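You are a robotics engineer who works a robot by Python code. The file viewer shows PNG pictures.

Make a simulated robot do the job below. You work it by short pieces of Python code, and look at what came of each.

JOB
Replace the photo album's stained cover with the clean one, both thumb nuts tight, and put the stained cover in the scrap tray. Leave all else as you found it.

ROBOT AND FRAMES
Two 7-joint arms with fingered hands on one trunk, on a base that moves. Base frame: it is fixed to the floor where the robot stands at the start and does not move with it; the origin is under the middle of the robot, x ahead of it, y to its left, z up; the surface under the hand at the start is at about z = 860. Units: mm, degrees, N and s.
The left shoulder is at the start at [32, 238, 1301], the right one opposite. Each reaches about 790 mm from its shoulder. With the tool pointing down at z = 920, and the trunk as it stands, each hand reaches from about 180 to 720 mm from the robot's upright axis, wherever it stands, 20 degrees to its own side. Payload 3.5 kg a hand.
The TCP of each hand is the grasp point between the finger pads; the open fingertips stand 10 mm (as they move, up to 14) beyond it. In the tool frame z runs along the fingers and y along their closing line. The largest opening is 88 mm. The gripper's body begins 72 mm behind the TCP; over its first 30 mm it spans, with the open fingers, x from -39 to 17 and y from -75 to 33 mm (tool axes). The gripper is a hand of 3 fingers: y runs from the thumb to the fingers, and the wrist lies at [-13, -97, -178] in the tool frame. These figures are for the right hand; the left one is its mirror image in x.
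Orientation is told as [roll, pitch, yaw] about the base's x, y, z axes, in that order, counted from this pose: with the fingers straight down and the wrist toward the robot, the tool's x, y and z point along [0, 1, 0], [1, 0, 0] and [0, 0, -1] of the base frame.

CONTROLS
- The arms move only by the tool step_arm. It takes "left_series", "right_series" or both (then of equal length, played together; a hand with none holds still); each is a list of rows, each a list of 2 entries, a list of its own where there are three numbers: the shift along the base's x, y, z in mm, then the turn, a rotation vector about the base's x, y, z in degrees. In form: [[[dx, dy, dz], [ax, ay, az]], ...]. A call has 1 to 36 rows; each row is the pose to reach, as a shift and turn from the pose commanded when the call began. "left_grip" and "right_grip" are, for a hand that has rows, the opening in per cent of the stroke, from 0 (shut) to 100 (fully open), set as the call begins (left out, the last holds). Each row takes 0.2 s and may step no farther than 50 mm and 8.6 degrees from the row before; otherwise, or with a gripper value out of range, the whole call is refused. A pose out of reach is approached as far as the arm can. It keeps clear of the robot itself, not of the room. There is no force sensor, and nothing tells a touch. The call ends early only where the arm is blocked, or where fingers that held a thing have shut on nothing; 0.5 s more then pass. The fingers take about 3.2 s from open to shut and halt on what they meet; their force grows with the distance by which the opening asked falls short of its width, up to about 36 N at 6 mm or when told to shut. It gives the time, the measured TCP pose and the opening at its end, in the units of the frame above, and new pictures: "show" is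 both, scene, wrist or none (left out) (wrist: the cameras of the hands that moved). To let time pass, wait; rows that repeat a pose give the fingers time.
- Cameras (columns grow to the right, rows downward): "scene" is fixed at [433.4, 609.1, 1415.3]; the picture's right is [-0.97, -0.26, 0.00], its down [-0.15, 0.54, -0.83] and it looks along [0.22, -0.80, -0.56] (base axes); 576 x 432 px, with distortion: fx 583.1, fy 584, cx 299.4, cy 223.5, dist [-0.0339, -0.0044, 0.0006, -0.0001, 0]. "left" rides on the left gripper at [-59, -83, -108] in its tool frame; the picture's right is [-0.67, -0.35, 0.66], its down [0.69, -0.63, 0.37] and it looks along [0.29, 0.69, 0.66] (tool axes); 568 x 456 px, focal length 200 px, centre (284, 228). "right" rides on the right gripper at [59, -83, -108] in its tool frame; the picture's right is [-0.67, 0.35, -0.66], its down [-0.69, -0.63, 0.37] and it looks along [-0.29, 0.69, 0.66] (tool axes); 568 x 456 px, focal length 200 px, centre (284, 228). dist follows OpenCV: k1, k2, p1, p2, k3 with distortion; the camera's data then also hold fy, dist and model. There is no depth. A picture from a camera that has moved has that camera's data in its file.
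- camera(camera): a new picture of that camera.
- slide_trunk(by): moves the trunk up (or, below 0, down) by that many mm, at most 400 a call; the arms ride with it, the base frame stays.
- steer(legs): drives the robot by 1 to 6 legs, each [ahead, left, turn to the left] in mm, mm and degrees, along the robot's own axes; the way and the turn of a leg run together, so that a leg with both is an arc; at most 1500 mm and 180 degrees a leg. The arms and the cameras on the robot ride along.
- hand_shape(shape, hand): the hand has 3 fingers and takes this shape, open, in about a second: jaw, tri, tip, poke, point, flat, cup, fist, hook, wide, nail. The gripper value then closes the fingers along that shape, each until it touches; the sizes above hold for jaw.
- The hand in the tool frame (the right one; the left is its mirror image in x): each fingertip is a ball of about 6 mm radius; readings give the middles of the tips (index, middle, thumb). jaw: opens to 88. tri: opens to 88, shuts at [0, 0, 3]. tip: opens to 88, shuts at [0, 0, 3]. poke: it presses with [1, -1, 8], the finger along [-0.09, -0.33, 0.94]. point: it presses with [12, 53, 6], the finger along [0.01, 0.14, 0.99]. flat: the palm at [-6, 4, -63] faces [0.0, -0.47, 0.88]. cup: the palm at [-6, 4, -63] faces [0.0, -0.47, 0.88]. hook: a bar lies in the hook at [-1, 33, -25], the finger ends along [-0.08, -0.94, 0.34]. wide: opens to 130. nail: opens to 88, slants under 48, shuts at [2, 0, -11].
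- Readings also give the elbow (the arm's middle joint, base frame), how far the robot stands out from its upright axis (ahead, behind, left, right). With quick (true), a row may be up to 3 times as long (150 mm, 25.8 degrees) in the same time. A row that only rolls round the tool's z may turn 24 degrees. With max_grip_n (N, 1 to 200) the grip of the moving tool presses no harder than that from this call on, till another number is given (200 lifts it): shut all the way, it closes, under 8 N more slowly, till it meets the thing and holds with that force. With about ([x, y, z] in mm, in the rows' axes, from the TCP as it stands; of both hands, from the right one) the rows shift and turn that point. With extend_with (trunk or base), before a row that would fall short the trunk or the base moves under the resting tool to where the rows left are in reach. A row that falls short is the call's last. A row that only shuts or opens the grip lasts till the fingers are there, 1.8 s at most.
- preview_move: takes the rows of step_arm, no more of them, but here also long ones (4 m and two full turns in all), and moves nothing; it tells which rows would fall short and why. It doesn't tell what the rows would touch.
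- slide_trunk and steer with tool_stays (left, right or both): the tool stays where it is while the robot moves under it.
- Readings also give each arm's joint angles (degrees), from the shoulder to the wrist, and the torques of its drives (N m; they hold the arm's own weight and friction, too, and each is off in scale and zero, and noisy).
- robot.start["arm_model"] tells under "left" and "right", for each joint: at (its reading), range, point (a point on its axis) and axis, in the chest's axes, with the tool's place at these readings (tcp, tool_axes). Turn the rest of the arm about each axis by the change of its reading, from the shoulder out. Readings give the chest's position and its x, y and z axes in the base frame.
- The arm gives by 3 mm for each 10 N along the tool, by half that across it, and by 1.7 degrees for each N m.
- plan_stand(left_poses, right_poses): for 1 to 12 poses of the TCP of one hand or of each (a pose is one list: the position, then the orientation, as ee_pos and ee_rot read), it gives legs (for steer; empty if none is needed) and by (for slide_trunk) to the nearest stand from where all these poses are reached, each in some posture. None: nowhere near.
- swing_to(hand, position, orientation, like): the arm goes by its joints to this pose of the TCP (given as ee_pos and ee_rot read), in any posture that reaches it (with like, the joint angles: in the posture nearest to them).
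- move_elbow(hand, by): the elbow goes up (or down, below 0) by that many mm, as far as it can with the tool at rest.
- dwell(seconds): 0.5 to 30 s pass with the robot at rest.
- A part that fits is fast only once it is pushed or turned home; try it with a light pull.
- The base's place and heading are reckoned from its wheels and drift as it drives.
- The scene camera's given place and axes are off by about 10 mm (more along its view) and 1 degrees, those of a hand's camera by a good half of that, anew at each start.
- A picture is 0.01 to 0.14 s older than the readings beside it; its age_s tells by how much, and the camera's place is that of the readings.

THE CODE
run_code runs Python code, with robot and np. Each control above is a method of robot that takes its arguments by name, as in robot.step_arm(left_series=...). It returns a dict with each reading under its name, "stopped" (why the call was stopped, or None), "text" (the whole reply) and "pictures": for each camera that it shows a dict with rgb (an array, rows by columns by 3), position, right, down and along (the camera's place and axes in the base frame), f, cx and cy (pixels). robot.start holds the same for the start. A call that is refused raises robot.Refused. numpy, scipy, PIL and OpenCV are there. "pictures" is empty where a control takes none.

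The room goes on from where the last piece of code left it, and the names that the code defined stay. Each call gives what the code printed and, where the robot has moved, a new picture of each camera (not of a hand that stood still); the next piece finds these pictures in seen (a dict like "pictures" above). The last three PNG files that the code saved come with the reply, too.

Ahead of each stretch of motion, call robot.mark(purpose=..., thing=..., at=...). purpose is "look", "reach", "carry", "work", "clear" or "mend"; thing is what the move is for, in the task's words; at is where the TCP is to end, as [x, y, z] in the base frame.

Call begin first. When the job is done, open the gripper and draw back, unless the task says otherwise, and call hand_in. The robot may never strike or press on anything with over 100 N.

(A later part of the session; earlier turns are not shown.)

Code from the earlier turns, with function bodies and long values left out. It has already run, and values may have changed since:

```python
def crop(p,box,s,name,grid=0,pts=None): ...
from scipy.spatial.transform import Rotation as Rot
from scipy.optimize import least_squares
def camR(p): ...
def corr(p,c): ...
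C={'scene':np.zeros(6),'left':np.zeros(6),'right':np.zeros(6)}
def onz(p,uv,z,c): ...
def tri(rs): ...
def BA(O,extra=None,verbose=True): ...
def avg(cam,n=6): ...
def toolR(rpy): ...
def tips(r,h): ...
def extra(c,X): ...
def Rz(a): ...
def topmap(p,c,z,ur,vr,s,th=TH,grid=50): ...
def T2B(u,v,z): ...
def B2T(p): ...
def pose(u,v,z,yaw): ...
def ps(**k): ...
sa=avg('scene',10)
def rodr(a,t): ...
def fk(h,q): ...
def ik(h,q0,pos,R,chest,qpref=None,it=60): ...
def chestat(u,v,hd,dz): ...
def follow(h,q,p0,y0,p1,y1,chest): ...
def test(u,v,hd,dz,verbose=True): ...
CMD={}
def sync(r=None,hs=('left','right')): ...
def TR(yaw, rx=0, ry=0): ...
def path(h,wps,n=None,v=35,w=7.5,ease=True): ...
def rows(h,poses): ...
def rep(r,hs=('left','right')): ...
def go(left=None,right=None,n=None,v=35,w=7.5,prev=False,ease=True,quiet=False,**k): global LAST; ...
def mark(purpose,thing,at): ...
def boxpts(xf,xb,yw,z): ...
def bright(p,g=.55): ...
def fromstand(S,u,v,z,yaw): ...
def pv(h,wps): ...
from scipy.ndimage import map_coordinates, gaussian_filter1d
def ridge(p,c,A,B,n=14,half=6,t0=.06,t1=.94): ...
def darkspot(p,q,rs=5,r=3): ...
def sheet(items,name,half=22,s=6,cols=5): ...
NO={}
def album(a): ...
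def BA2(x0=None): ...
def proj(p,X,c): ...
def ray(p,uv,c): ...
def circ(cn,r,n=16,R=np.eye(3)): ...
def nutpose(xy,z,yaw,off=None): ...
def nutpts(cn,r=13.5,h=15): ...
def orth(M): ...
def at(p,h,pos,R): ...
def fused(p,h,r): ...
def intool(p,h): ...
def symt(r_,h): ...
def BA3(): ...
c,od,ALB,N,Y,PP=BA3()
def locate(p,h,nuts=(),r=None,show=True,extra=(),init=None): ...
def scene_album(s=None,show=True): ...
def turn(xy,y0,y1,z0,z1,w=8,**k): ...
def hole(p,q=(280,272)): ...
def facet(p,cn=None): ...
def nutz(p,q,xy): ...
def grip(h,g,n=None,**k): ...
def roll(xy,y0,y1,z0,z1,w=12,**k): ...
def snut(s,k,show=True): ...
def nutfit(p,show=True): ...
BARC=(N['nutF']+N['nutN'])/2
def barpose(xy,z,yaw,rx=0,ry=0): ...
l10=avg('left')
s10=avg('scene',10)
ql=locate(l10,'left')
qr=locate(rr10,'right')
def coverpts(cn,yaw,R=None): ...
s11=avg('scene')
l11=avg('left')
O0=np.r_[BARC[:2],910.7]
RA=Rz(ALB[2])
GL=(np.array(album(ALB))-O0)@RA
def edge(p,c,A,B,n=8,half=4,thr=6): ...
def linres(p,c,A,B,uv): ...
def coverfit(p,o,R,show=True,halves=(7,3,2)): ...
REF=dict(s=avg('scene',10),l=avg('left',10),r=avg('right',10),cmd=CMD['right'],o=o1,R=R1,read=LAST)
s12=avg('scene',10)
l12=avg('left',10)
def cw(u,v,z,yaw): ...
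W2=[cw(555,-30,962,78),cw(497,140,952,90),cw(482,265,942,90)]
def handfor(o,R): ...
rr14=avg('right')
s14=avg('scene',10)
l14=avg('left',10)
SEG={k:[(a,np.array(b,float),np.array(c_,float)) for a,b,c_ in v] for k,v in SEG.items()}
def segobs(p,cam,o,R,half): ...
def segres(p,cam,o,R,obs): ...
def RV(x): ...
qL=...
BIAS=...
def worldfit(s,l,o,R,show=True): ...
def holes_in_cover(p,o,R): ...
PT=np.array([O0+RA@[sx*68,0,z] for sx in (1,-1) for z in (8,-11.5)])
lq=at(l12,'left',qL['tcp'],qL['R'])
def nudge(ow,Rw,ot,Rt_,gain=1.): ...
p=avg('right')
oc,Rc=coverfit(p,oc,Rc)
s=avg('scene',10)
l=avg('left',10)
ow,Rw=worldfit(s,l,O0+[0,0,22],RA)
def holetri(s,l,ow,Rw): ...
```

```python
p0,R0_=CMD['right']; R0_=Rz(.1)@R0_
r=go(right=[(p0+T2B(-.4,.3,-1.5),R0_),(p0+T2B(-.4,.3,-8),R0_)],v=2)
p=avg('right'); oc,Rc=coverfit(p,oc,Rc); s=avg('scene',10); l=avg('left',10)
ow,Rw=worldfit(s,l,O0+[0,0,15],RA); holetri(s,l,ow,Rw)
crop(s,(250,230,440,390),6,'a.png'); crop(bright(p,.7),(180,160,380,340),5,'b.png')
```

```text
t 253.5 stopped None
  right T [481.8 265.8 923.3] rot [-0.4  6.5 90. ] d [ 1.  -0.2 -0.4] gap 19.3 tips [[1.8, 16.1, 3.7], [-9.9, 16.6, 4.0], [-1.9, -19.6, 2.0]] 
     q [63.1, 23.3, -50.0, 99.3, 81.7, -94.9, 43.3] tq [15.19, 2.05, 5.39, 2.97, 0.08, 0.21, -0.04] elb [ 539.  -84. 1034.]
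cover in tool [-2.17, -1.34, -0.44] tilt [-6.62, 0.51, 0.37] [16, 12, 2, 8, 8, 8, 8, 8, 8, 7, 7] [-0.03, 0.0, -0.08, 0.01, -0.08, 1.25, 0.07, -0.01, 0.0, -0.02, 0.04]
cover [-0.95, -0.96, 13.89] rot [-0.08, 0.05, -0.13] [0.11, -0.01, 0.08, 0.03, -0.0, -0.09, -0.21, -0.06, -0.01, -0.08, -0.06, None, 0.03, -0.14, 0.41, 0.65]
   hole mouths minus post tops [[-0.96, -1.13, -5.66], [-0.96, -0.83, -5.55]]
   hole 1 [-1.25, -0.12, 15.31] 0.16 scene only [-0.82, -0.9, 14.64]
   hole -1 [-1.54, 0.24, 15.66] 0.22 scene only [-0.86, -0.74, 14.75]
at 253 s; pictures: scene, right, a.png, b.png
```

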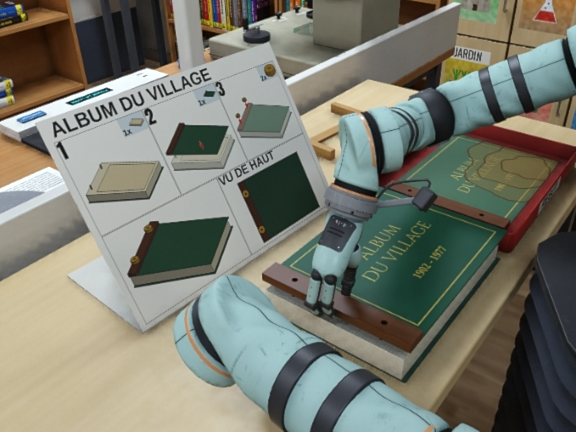

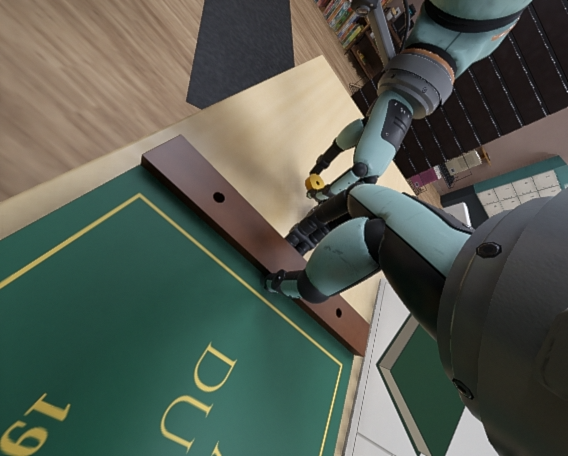

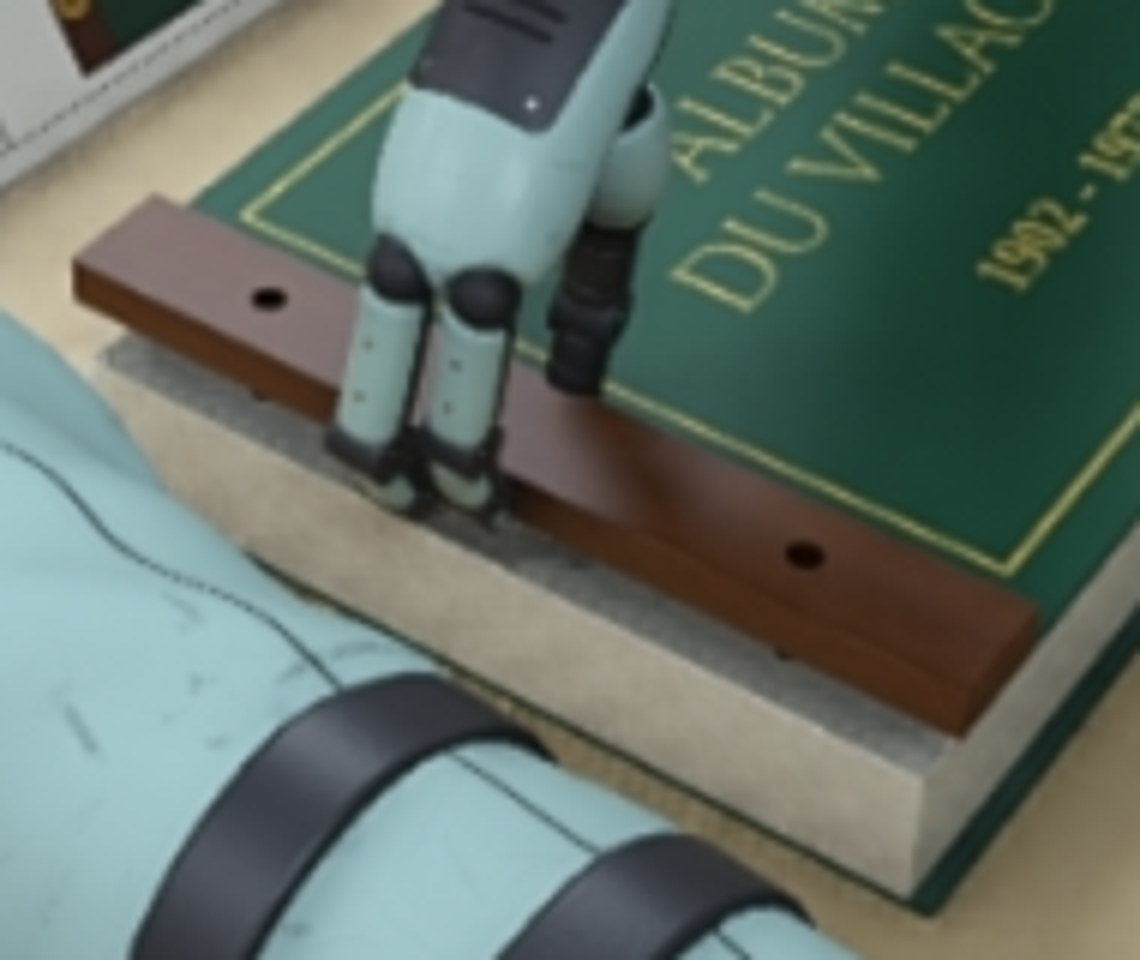

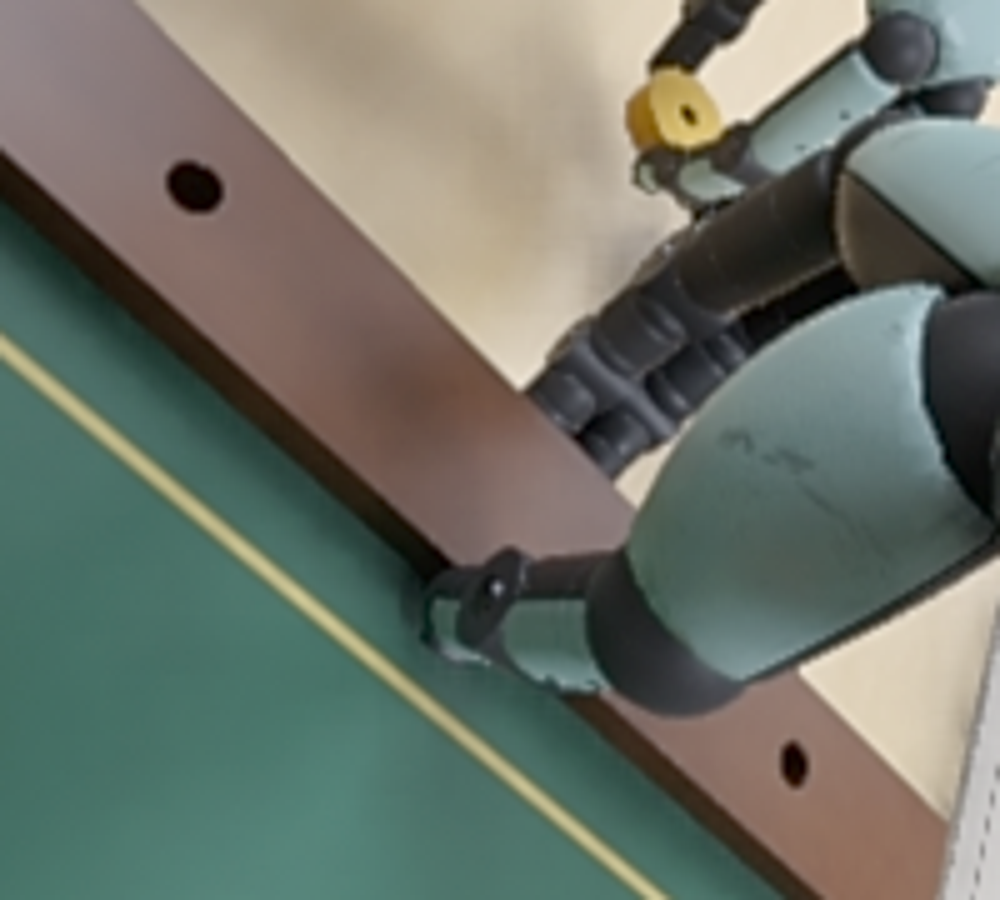

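```python
p0,R0_=CMD['right']
r=go(right=[(p0+T2B(.6,.2,-3),R0_),(p0+T2B(.6,.2,-15),R0_@RV([-.5,0,0]))],v=3)
p=avg('right'); oc,Rc=coverfit(p,oc,Rc); s=avg('scene',10); l=avg('left',10)
ow,Rw=worldfit(s,l,O0,RA)
crop(s,(250,180,520,400),4,'a.png'); crop(bright(l,.7),(190,10,440,220),4,'b.png')
```

```text
t 255.3 stopped None
  right T [481.8 265.6 909. ] rot [-0.3  6.2 90.2] d [ 0.4 -0.5  0.3] gap 19.6 tips [[1.8, 16.1, 3.7], [-12.2, 17.5, 2.9], [-1.9, -19.6, 2.0]] 
     q [60.4, 22.1, -49.3, 98.4, 79.1, -94.0, 40.9] tq [14.32, 2.16, 4.3, 2.56, -0.01, -0.17, -0.02] elb [ 533.  -87. 1021.]
cover in tool [-2.54, -1.36, -0.74] tilt [-6.23, 0.36, 0.33] [16, 12, 1, 8, 8, 8, 8, 8, 8, 7, 7] [-0.01, 0.01, -0.09, 0.0, 0.01, 0.03, 0.08, -0.01, -0.01, -0.0, 0.01]
cover [0.51, 0.23, 1.21] rot [0.16, 0.45, -0.38] [-0.0, 0.01, 0.19, -0.03, -0.16, -0.21, -0.05, -0.49, -0.09, -0.53, -0.09, 0.33, -0.01, -0.29, 0.51, 0.32]
   hole mouths minus post tops [[0.42, -0.19, -18.83], [0.43, 0.71, -17.75]]
at 255 s; pictures: scene, right, a.png, b.png
```

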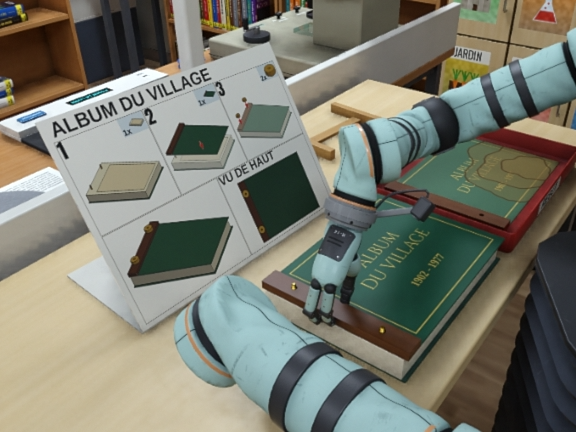

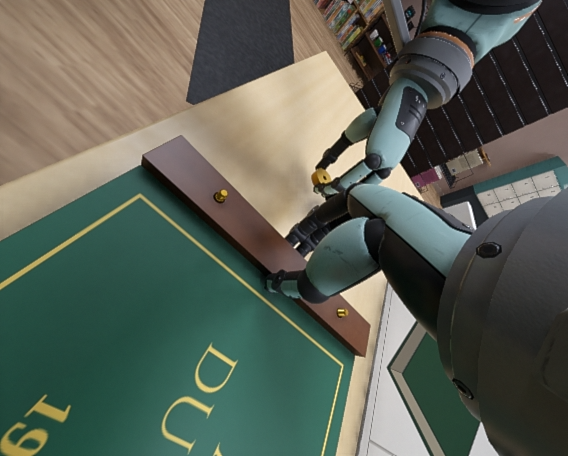

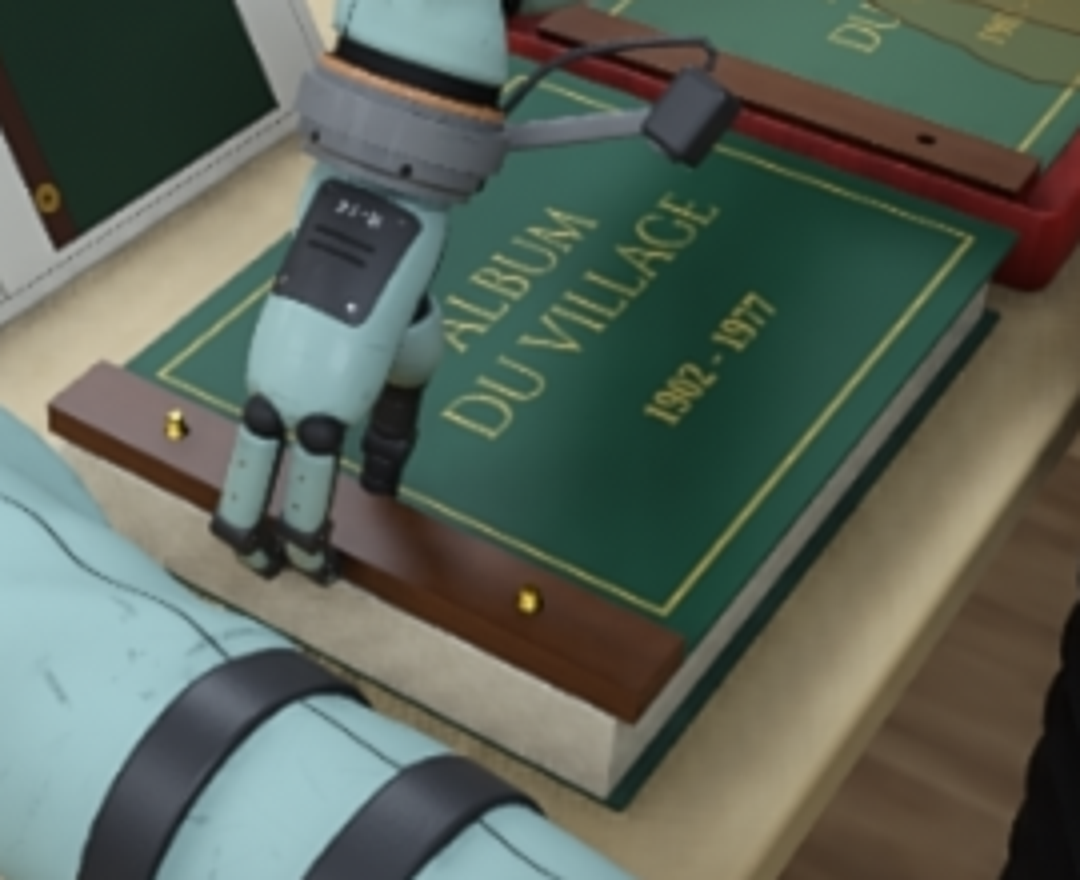

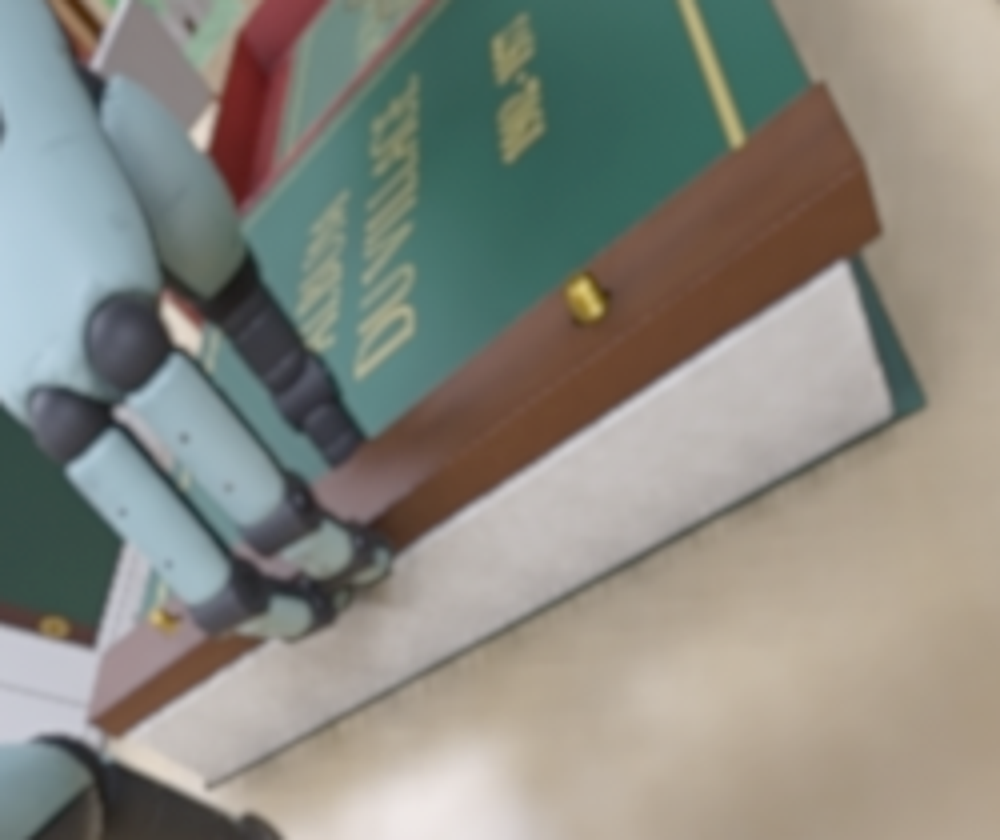

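```python
REST=(T2B(510,10,945),TR(80))
mark('clear','clean cover',REST[0])
grip('right',46,quiet=True)
s15=avg('scene',10); l15=avg('left',10); ow,Rw=worldfit(s15,l15,O0,RA); a_=scene_album(s15)
r=go(right=[(CMD['right'][0]+[0,0,25],TR(90,3)),(T2B(495,170,950),TR(86))],v=25,quiet=True)
mark('carry','near thumb nut',nutpose(N['nutN'],928,45)[0])
r=go(right=[(T2B(505,50,948),TR(82)),REST],left=[nutpose(T2B(465,370,0),935,-35),nutpose(T2B(428,295,0),948,25),nutpose(N['nutN'],944,45),nutpose(N['nutN'],936,45)],v=22)
s16=avg('scene',10); l16=avg('left',10); rr16=avg('right',10); a_=scene_album(s16)
print(hole(l16)); nutfit(l16)
sheet([('s',s16,(383,320),[]),('l',bright(l16,.7),(288,274),[]),('r',bright(rr16,.7),proj(rr16,N['nutN'],C['right']),[])],'a.png',28,8,3)
```

```text
cover [0.6, 0.21, 1.27] rot [0.16, 0.4, -0.4] [-0.01, -0.0, 0.19, -0.01, -0.14, -0.2, -0.1, -0.4, -0.0, -0.42, -0.02, 0.28, 0.02, -0.29, 0.29, 0.2]
   hole mouths minus post tops [[0.52, -0.23, -18.7], [0.53, 0.71, -17.76]]
scene album shift [-0.  -0.7] turn -0.07 [17, 6, 10, 24]
t 262.8 stopped None
  left T [416.7 264.2 933.3] rot [ 0.4  0.1 44.6] d [ 0.6  0.8 -2.7] gap 20.3 tips [[-5.3, 14.8, 3.1], [8.9, 15.4, 2.6], [0.2, -17.0, 1.5]] 
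     q [78.4, 43.5, -76.9, 130.7, 90.9, -130.6, 160.6] tq [10.74, 2.76, 6.14, 2.38, -0.64, -0.18, -0.12] elb [ 223.  465. 1134.]
  right T [510.5  10.1 944.3] rot [ 0.2  0.2 80.4] d [ 0.5  0.1 -0.7] gap 41.3 tips [[5.3, 25.9, 2.4], [-8.9, 26.0, 2.2], [0.0, -26.7, 3.0]] 
     q [24.1, 67.2, -20.7, 141.5, 88.4, -81.7, 38.5] tq [7.85, 6.88, 4.15, 2.23, 0.06, 0.15, 0.03] elb [ 501. -371. 1059.]
scene album shift [ 0.  -0.7] turn -0.05 [14, 24, 4, 1]
[280.1 272.9]
nut top in tool [ 2.5  0.8 -1. ] axis tilt (x,y) deg [-1.7  1.2]
at 263 s; pictures: scene, right, left, a.png
```

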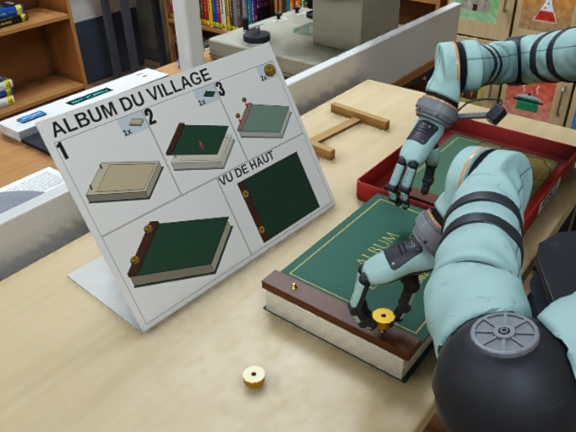

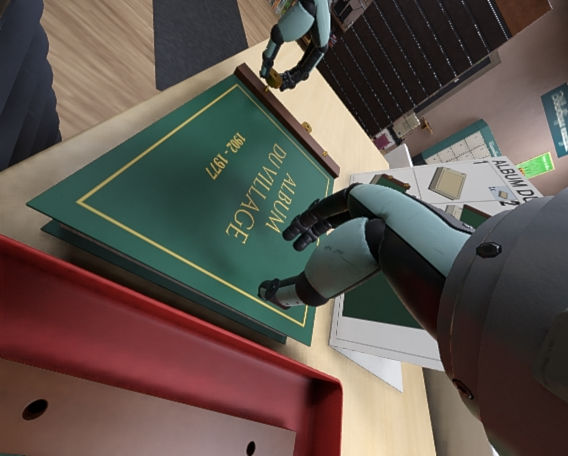

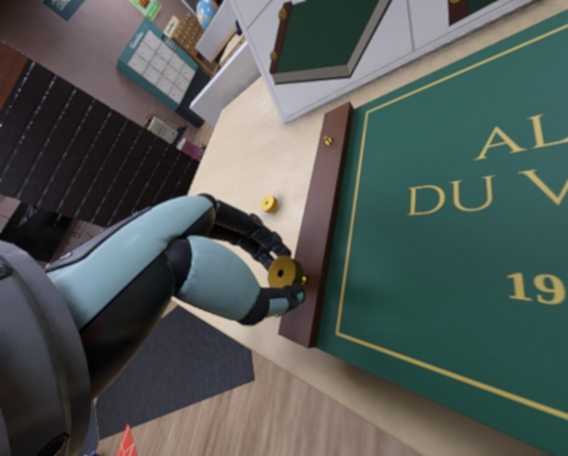

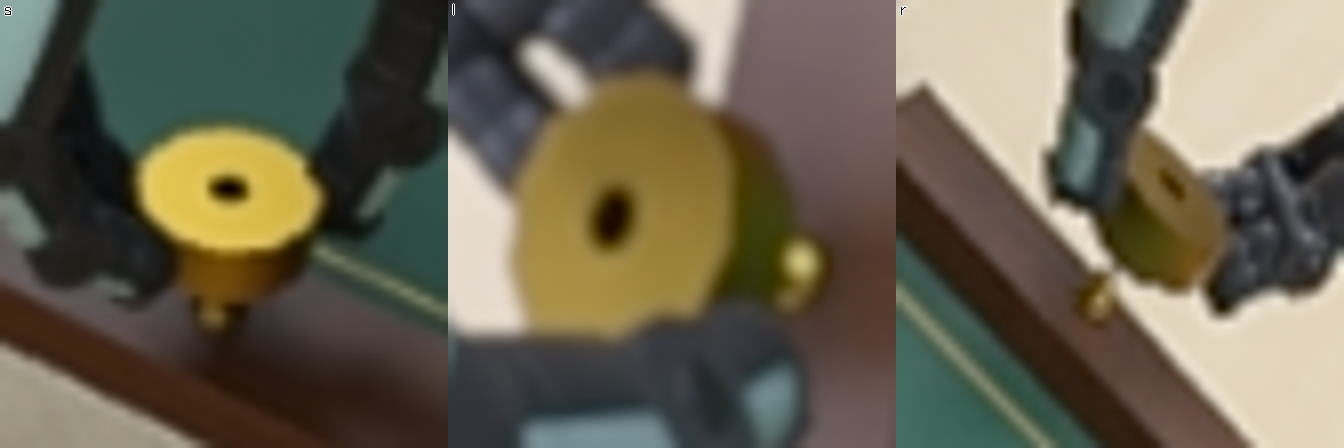

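```python
ALB0=ALB.copy(); ALB=ALB0+np.r_[a_,0,0,0]
q=locate(l16,'left'); qR=locate(rr16,'right')
def nutworld(s,l,q,k,rr=None,zg=None):
    g=q['tcp']+q['R']@onz(intool(l,'left'),hole(l),-2.5,C['left'])
    rs=[ray(s,darkspot(s,proj(s,g,C['scene']),2,3),C['scene']),ray(q,hole(l),C['left'])]
    Xn,e=tri(rs); print('nut top - seat (scene+left)',B2T(Xn-N[k]).round(2).tolist(),np.round(e,2).tolist(),'in tool',q['R'].T@(Xn-q['tcp']))
    if rr is not None:
        X2,e=tri([rs[0],ray(rr,darkspot(rr,proj(rr,Xn,C['right']),1,2),C['right'])]); print('   scene+right',B2T(X2-N[k]).round(2).tolist(),np.round(e,2).tolist())
    return Xn
Xn=nutworld(s16,l16,q,'nutN',qR)
PT=np.array([np.r_[N[k][:2],z] for k in N for z in (918.7,911.3)])
sheet([('lN',bright(l16,.7),(292,276),proj(q,PT,C['left'])),('lF',bright(l16,.7),proj(q,PT[0],C['left']),proj(q,PT,C['left'])),('r',bright(rr16,.7),proj(qR,N['nutN'],C['right']),proj(qR,np.r_[PT,nutpts(Xn,13.7,12)],C['right'])),('s',s16,(383,322),proj(s16,np.r_[PT,nutpts(Xn,13.7,12)],C['scene']))],'a.png',20,12,2)
```

```text
locate left [24, 11, 0, 7] true-read [-0.5  0.5  0.6] sd [0.1 0.2 0.3] med 0.04 TCP [416.1 264.6 934.5] true-cmd [ 0.   1.2 -1.5] [0.23, 0.26, -0.31]
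locate right [22, 7, 24, 24] true-read [-1.6 -1.2  0.2] sd [0.1 0.1 0.1] med 0.05 TCP [509.6   8.7 944.4] true-cmd [-0.4 -1.3 -0.6] [-0.2, 0.18, 0.41]
nut top - seat (scene+left) [-0.15, 0.59, 11.67] [0.14, 0.14] in tool [ 1.5 -0.3 -2.9]
   scene+right [-0.11, 0.65, 11.73] [0.07, 0.07]
at 263 s; pictures: a.png
```

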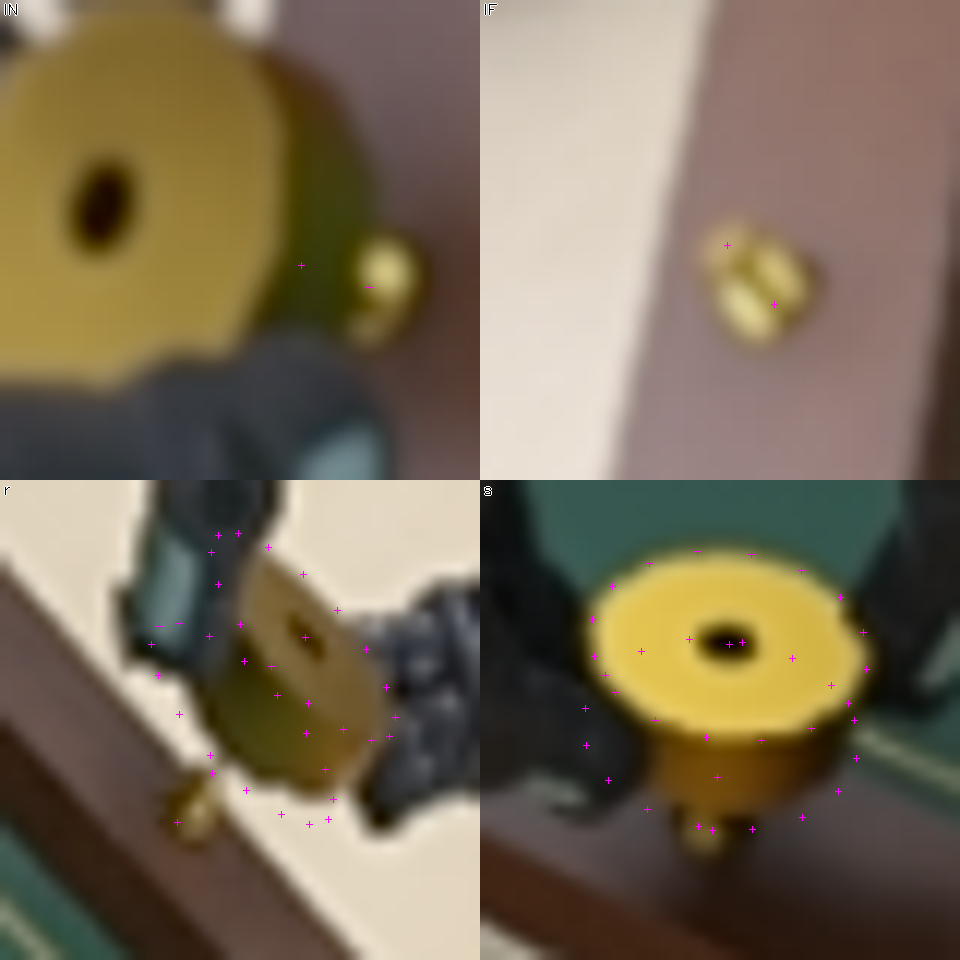

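```python
AX=N['nutN']+T2B(.1,-.55,0)
r=go(left=[nutpose(AX,934,45),nutpose(AX,927.2,45)],v=1.8)
s=avg('scene',8); l=avg('left',8); rr=at(avg('right',8),'right',qR['tcp'],qR['R']); scene_album(s); q=locate(l,'left'); Xn=nutworld(s,l,q,'nutN',rr); print(hole(l)); nutfit(l)
sheet([('s',s,(383,320),[]),('l',bright(l,.7),(288,274),[]),('r',bright(rr,.7),proj(rr,N['nutN'],C['right']),[])],'a.png',28,8,3)
```

```text
t 264.4 stopped None
  left T [418.  264.  926.2] rot [ 0.4  0.1 44.6] d [ 1.8  1.1 -1. ] gap 20.5 tips [[-4.8, 14.6, 3.5], [8.9, 15.4, 2.6], [0.2, -17.0, 1.5]] 
     q [77.3, 42.9, -77.5, 130.1, 89.1, -130.2, 160.2] tq [10.21, 1.64, 5.73, 2.33, -0.73, 0.14, -0.11] elb [ 219.  468. 1128.]
scene album shift [-0.  0.] turn -0.00 [16, 24, 4, 1]
locate left [24, 11, 0, 4] true-read [-1.8  0.1  0.4] sd [0.1 0.2 0.3] med 0.02 TCP [416.2 263.9 926.9] true-cmd [-0.   1.1 -0.3] [0.29, 0.3, -0.29]
nut top - seat (scene+left) [-0.01, 0.02, 3.95] [0.08, 0.08] in tool [ 1.5 -0.2 -2.8]
   scene+right [0.13, -0.37, 3.53] [0.13, 0.13]
[280.1 272.8]
nut top in tool [ 2.9  1.5 -0.3] axis tilt (x,y) deg [-2.7  2.9]
at 264 s; pictures: scene, left, a.png
```

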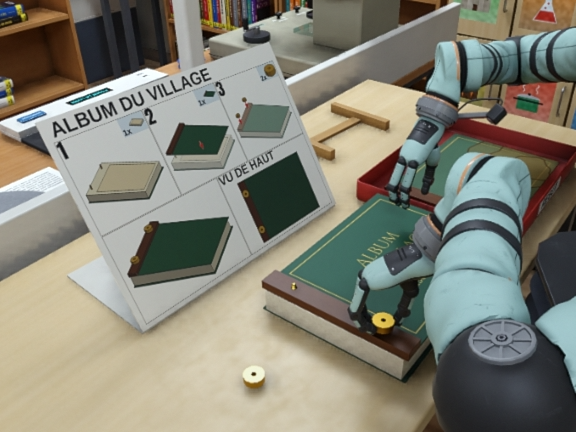

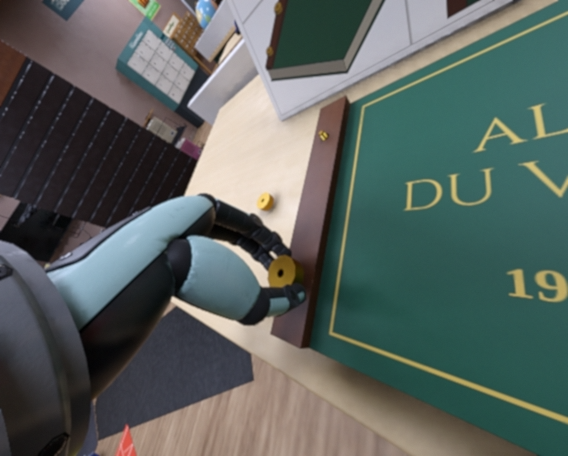

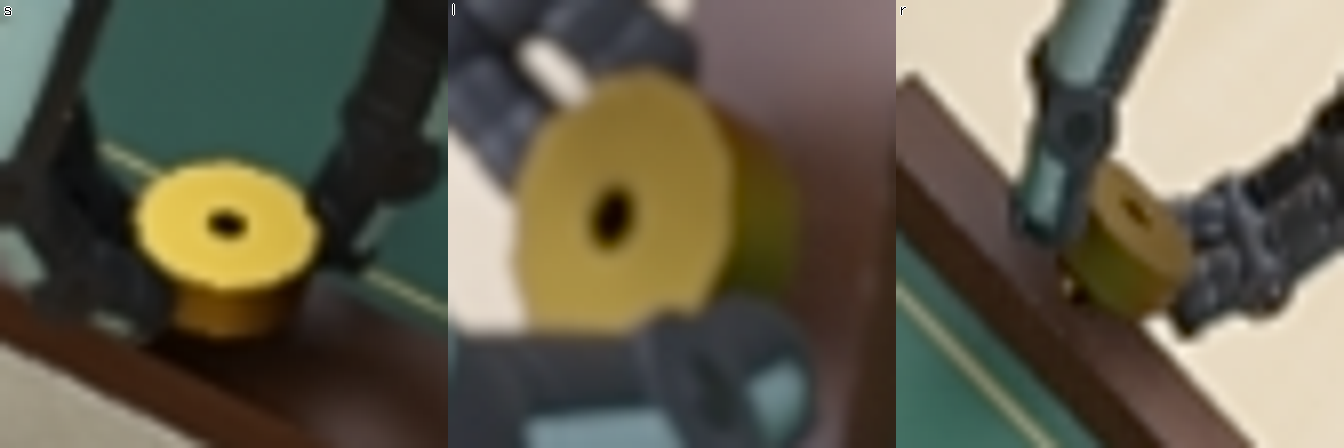

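```python
mark('work','near thumb nut',nutpose(N['nutN'],924,-145)[0])
AX=N['nutN']+T2B(0,-.25,0)
r=turn(AX,45,-145,927.2,926.4,w=8.4); on={'nutN':190}; yaw=-145
l=avg('left',6); q=locate(l,'left'); print(hole(l),facet(l),'rise',nutz(l,q,N['nutN'])[0]-925.7,nutz(l,q,N['nutN'])[1]); scene_album()
rr=at(avg('right',8),'right',qR['tcp'],qR['R'])
sheet([('l',bright(l,.7),(288,274),[]),('r',bright(rr,.7),proj(rr,N['nutN'],C['right']),[])],'a.png',28,8,2)
```

```text
t 269.7 stopped None
  left T [415.6 266.  925.9] rot [   0.3   -0.1 -145.3] d [ 1.5 -0.2 -0.5] gap 20.0 tips [[-4.8, 14.6, 3.5], [8.9, 15.4, 2.6], [0.2, -17.0, 1.5]] 
     q [80.1, 37.8, -72.2, 87.4, 157.9, -122.0, -68.0] tq [13.59, 2.9, 6.11, 2.25, 0.02, 0.2, -0.12] elb [ 246.  445. 1131.]
locate left [11, 9, 12, 2] true-read [-1.7  0.9  0.2] sd [0.3 0.2 0.3] med 0.06 TCP [414.2 266.4 926.6] true-cmd [0.1 0.2 0.2] [-0.34, -0.05, -0.3]
[279.9 272.8] (np.float64(19.8), np.float64(0.05), np.float64(13.4)) rise 3.2299999999999045 0.28
scene album shift [-0.1 -0.1] turn 0.08 [3, 4, 19, 12]
at 270 s; pictures: scene, left, a.png
```

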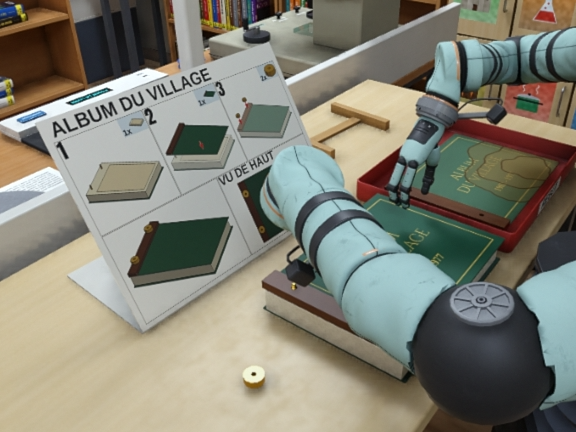

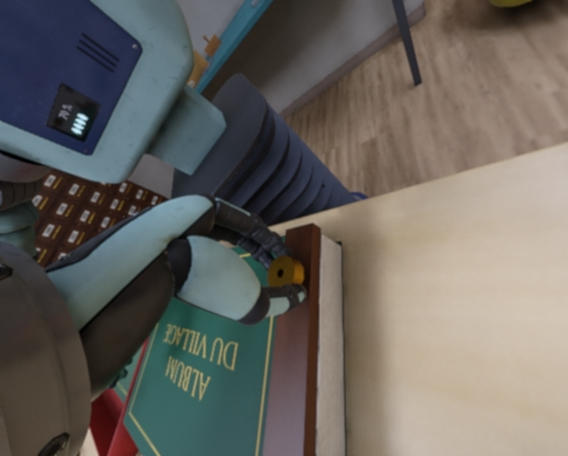

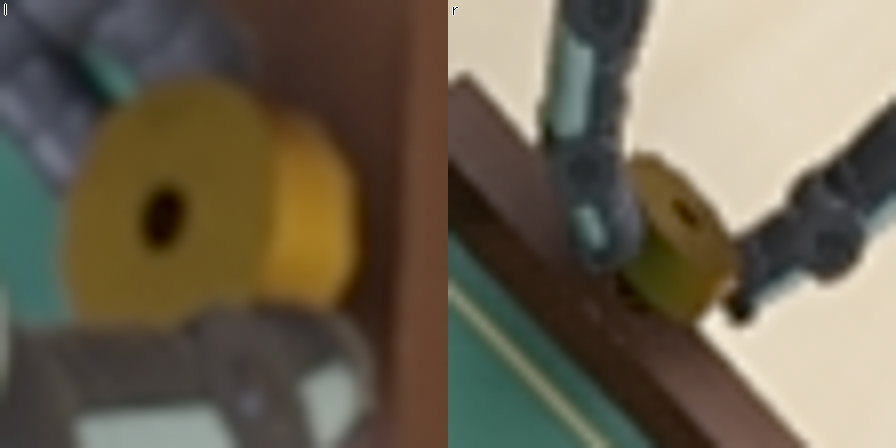

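```python
mprev=3.95
for i in range(7):
    grip('left',46,quiet=True)
    z=924.2+mprev-.5
    roll(AX,yaw,45,CMD['left'][0][2],z,w=15,quiet=True); yaw=45
    s=avg('scene',6); m0=snut(s,'nutN'); a_=scene_album(s,False); print('turned',on,'album',a_)
    if m0<0.8 or not 0.1<mprev-m0<1.0 or np.abs(a_).max()>0.8: break
    mprev=m0
    grip('left',0,10,quiet=True)
    r=turn(AX,45,-145,z,924.2+m0-.7,w=10,quiet=True); yaw=-145; on['nutN']+=190
l=avg('left',4)
sheet([('before',sa,(383,322),[]),('now',s,(383,322),[]),('l',l,(282,272),[])],'a.png',28,8,3)
```

```text
nutN px shift [0.2, -2.01] rise 3.29
turned {'nutN': 190} album [-0.  0. -0.]
nutN px shift [0.07, -1.8] rise 2.92
turned {'nutN': 380} album [-0. -0. -0.]
nutN px shift [0.05, -1.36] rise 2.22
turned {'nutN': 570} album [-0. -0. -0.]
nutN px shift [-0.03, -1.08] rise 1.74
turned {'nutN': 760} album [-0.  0.  0.]
nutN px shift [-0.06, -0.83] rise 1.34
turned {'nutN': 950} album [-0. -0.  0.]
nutN px shift [-0.06, -0.39] rise 0.62
turned {'nutN': 1140} album [-0. -0.  0.]
at 328 s; pictures: scene, left, a.png
```

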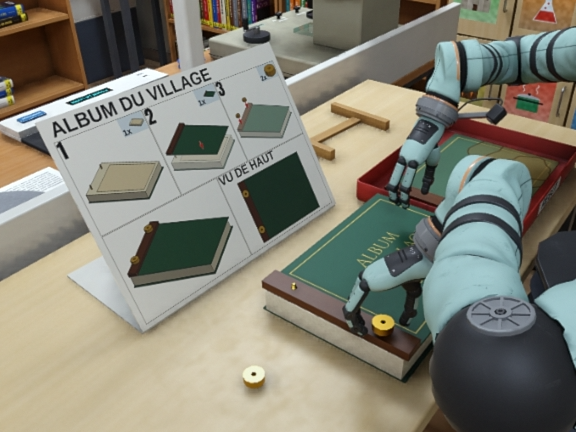

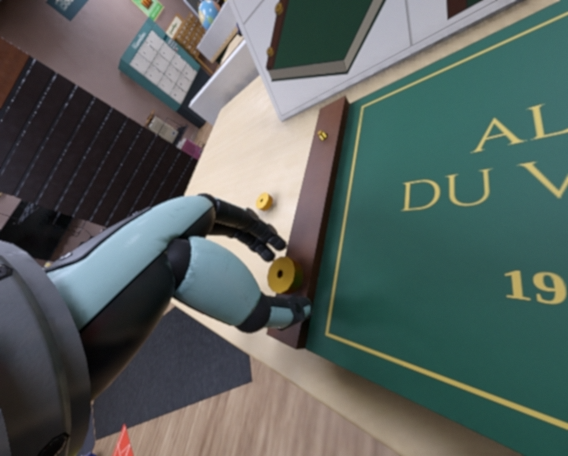

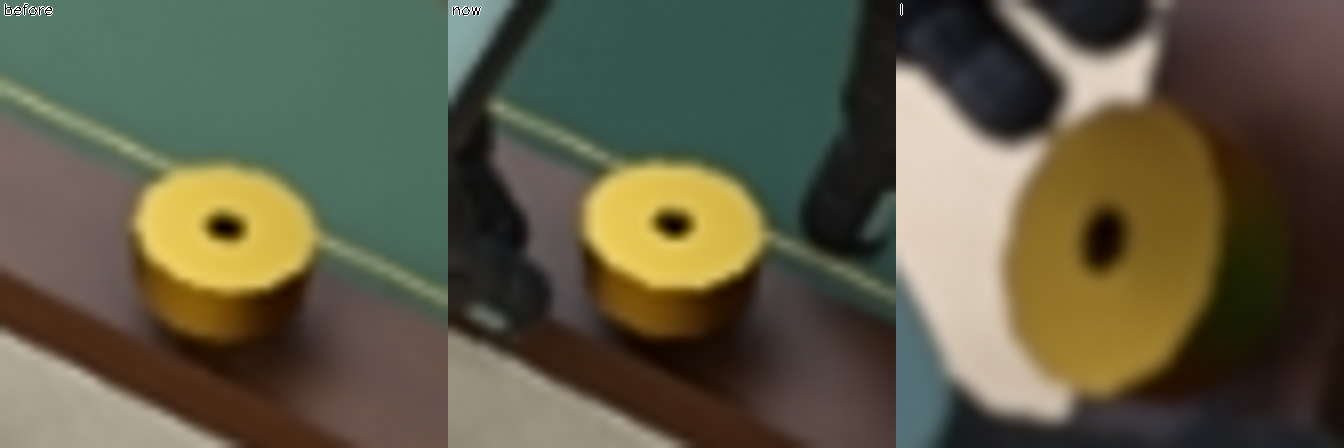

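```python
HOLD=(T2B(500,42,909),TR(80))
mark('reach','photo album',HOLD[0])
r=go(right=[(T2B(500,42,925),TR(80)),HOLD],left=[nutpose(AX,924.8,45)],v=8,n=8,left_grip=0,max_grip_n=12)
rrh=avg('right',8); qR=locate(rrh,'right'); scene_album()
l=avg('left',6); print(hole(l),facet(l))
mark('work','near thumb nut',nutpose(N['nutN'],924,-145)[0])
r=turn(AX,45,-145,924.8,924.0,w=8.4); yaw=-145; on['nutN']+=190
l=avg('left',6); q=locate(l,'left'); print(hole(l),facet(l),'rise',nutz(l,q,N['nutN'])[0]-925.7); scene_album()
```

```text
t 330.4 stopped None
  left T [418.6 263.8 923.2] rot [ 0.1 -0.3 44.8] d [ 2.5  0.6 -1.6] gap 20.5 tips [[-4.9, 15.8, 2.9], [9.3, 15.9, 2.2], [-0.3, -17.0, 1.3]] 
     q [80.4, 43.3, -81.6, 130.1, 87.0, -125.9, 160.7] tq [10.1, 3.28, 5.99, 2.58, -0.35, -0.12, -0.22] elb [ 225.  462. 1142.]
  right T [501.4  42.3 910.5] rot [ 0.2 -0.1 80. ] d [1.4 0.3 1.5] gap 41.1 tips [[5.3, 25.9, 2.4], [-8.9, 26.0, 2.2], [0.8, -27.5, 2.2]] 
     q [26.3, 57.6, -29.1, 138.5, 78.4, -85.0, 41.5] tq [5.99, 5.48, 1.62, 1.72, 0.22, -0.35, -0.06] elb [ 499. -332. 1018.]
locate right [21, 5, 14, 19] true-read [-1.9 -1.   0.4] sd [0.1 0.  0.1] med 0.05 TCP [499.6  41.2 911.8] true-cmd [-0.4 -0.8  2.8] [0.04, 0.09, 0.27]
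scene album shift [-0.  0.] turn 0.01 [15, 24, 5, 1]
[279.3 272.8] (np.float64(28.7), np.float64(0.13), np.float64(13.43))
t 335.6 stopped None
  left T [413.6 267.6 922.8] rot [   0.    -0.2 -145.3] d [-0.5  1.5 -1.2] gap 19.8 tips [[-4.7, 15.0, 2.8], [8.9, 14.4, 3.0], [-1.3, -16.7, 2.9]] 
     q [82.0, 38.0, -75.8, 86.7, 158.1, -118.9, -71.3] tq [13.76, 2.24, 6.38, 2.46, 0.48, 0.51, -0.16] elb [ 251.  448. 1144.]
locate left [11, 9, 2, 1] true-read [-0.9  1.   0.7] sd [0.3 0.2 0.3] med 0.07 TCP [413.1 267.3 923. ] true-cmd [-1.   1.2 -1. ] [-0.29, 0.23, -0.27]
[278.5 273.8] (np.float64(25.0), np.float64(0.1), np.float64(13.45)) rise 0.17999999999994998
scene album shift [-0.1  0.1] turn 0.03 [3, 5, 19, 8]
at 336 s; pictures: scene, right, left
```

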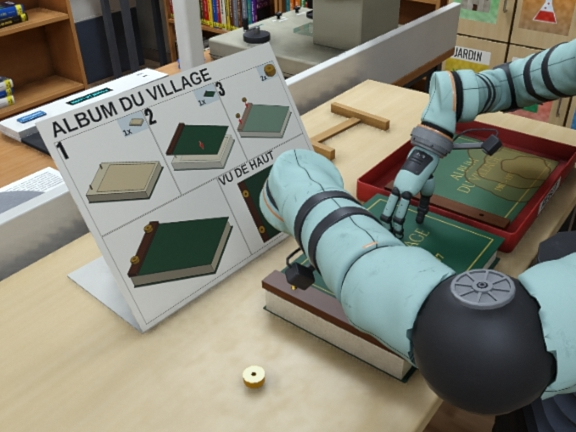

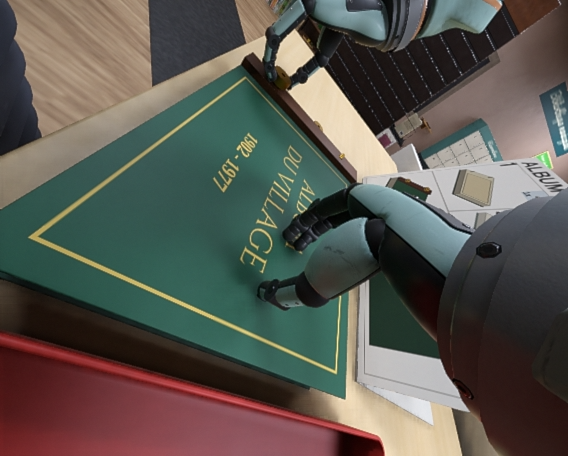

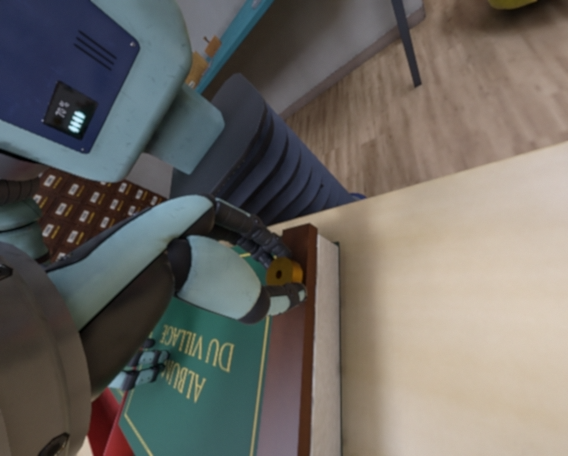

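```python
grip('left',46,quiet=True)
roll(AX,yaw,45,CMD['left'][0][2],924.2,w=15,quiet=True); yaw=45
s=avg('scene',8); snut(s,'nutN')
def sfacet(s,k):
    im=s['rgb'].astype(float); cn=onz(s,darkspot(s,NO['s',k],2,3),N[k][2],C['scene']); A=np.radians(np.arange(0,360,2)); rs=np.arange(11,16.5,.05); e=[]
    g=im[...,1]+im[...,0]
    for a in A:
        uv=proj(s,cn+np.c_[rs*np.cos(a),rs*np.sin(a),0*rs],C['scene']); e.append(rs[np.argmin(gaussian_filter1d(map_coordinates(g,[uv[:,1],uv[:,0]],order=1),12,order=1))])
    e=np.array(e); M=np.c_[np.cos(12*A),np.sin(12*A),A*0+1,np.cos(A),np.sin(A),np.cos(2*A),np.sin(2*A)]
    k=least_squares(lambda k:M@k-e,np.r_[0,0,14,0,0,0,0],loss='soft_l1',f_scale=.15).x
    return round(float(np.degrees(np.arctan2(k[1],k[0]))/12%30),1),round(float(np.hypot(k[0],k[1])),2)
r=grip('left',0,25); t7=r['left_joint torques'][6]
l=avg('left',6); print(hole(l),facet(l),sfacet(s,'nutN'),'orig',sfacet(sa,'nutN')); its=[('0',bright(l,.7),(282,272),[])]
for st_ in (45,45,45):
    r=turn(AX,yaw,yaw-st_,924.2,924.1,w=7); yaw-=st_; on['nutN']+=st_
    l=avg('left',6); s=avg('scene',6); q=locate(l,'left'); print(yaw,hole(l),facet(l),'rise',nutz(l,q,N['nutN'])[0]-925.7); a_=scene_album(s); its.append((str(yaw),bright(l,.7),(282,272),[]))
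    if abs(r['left_joint torques'][6]+.13)>.13 or np.abs(a_).max()>.6: break
sheet(its,'a.png',26,8,len(its))
```

```text
nutN px shift [-0.05, -0.09] rise 0.15
t 341.8 stopped None
  left T [416.  263.3 924.3] rot [ 0.1 -0.1 44.9] d [-0.1  0.2  0.1] gap 17.4 tips [[-5.6, 15.1, 2.9], [9.3, 16.4, 2.9], [-1.5, -16.3, 3.5]] 
     q [81.1, 43.5, -82.3, 130.0, 86.8, -124.6, 160.4] tq [11.29, 3.36, 6.12, 2.22, -0.65, -0.25, -0.18] elb [ 228.  463. 1147.]
[279.2 272.2] (np.float64(7.0), np.float64(0.13), np.float64(13.45)) (19.7, 0.1) orig (9.0, 0.12)
t 343.9 stopped None
  left T [415.7 261.8 921.7] rot [0.2 0.  0. ] d [ 0.9 -0.9 -2.4] gap 16.6 tips [[-5.6, 15.1, 2.9], [10.4, 15.1, 2.5], [0.3, -15.0, 2.6]] 
     q [70.3, 57.6, -73.7, 133.5, 63.9, -81.0, 90.5] tq [10.16, 4.99, 6.86, 1.81, -1.15, -0.31, -0.24] elb [ 147.  508. 1133.]
locate left [24, 18, 0, 12] true-read [-1.7  0.5  0.6] sd [0.2 0.1 0.5] med 0.02 TCP [414.2 262.9 922.6] true-cmd [-0.6  0.1 -1.5] [0.24, -0.17, -0.02]
0 [279. 272.] (np.float64(7.4), np.float64(0.13), np.float64(13.65)) rise -0.12000000000000455
scene album shift [-0.  0.] turn 0.00 [12, 24, 8, 8]
t 346.0 stopped None
  left T [414.4 263.8 922.3] rot [  0.1  -0.3 -45.2] d [ 0.8  0.3 -1.8] gap 16.8 tips [[-5.6, 15.1, 2.9], [10.4, 15.1, 2.5], [0.3, -15.0, 2.6]] 
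     q [74.3, 63.4, -76.8, 121.8, 94.0, -48.5, 10.6] tq [11.54, 4.25, 7.19, 2.1, -0.11, 0.42, -0.14] elb [ 131.  514. 1162.]
locate left [6, 15, 21, 24] true-read [-1.5 -0.3  0.7] sd [0.1 0.1 0.3] med 0.04 TCP [412.8 263.9 922.9] true-cmd [-0.8  0.5 -1.2] [-0.15, -0.32, -0.21]
-45 [278.9 271.9] (np.float64(9.2), np.float64(0.24), np.float64(13.2)) rise 0.049999999999954525
scene album shift [-0. -0.] turn 0.01 [17, 24, 13, 6]
t 348.1 stopped None
  left T [413.8 265.2 922.9] rot [  0.   -0.3 -89.8] d [ 0.6  0.5 -1.2] gap 17.1 tips [[-1.4, 15.0, 2.5], [8.9, 15.7, 2.6], [-1.8, -15.1, 2.2]] 
     q [74.2, 53.7, -71.6, 103.5, 136.2, -75.8, -44.6] tq [13.7, 4.25, 7.78, 2.1, 0.1, 0.66, -0.17] elb [ 173.  492. 1141.]
locate left [12, 5, 2, 24] true-read [-1.8 -0.5  0.4] sd [0.1 0.2 0.2] med 0.04 TCP [412.3 265.  923.3] true-cmd [-0.9  0.2 -0.8] [-0.4, -0.09, 0.16]
-90 [279.1 273.4] (np.float64(25.1), np.float64(0.2), np.float64(13.75)) rise -0.04000000000007731
scene album shift [-0.1  0. ] turn -0.00 [2, 5, 18, 17]
at 348 s; pictures: scene, left, a.png
```

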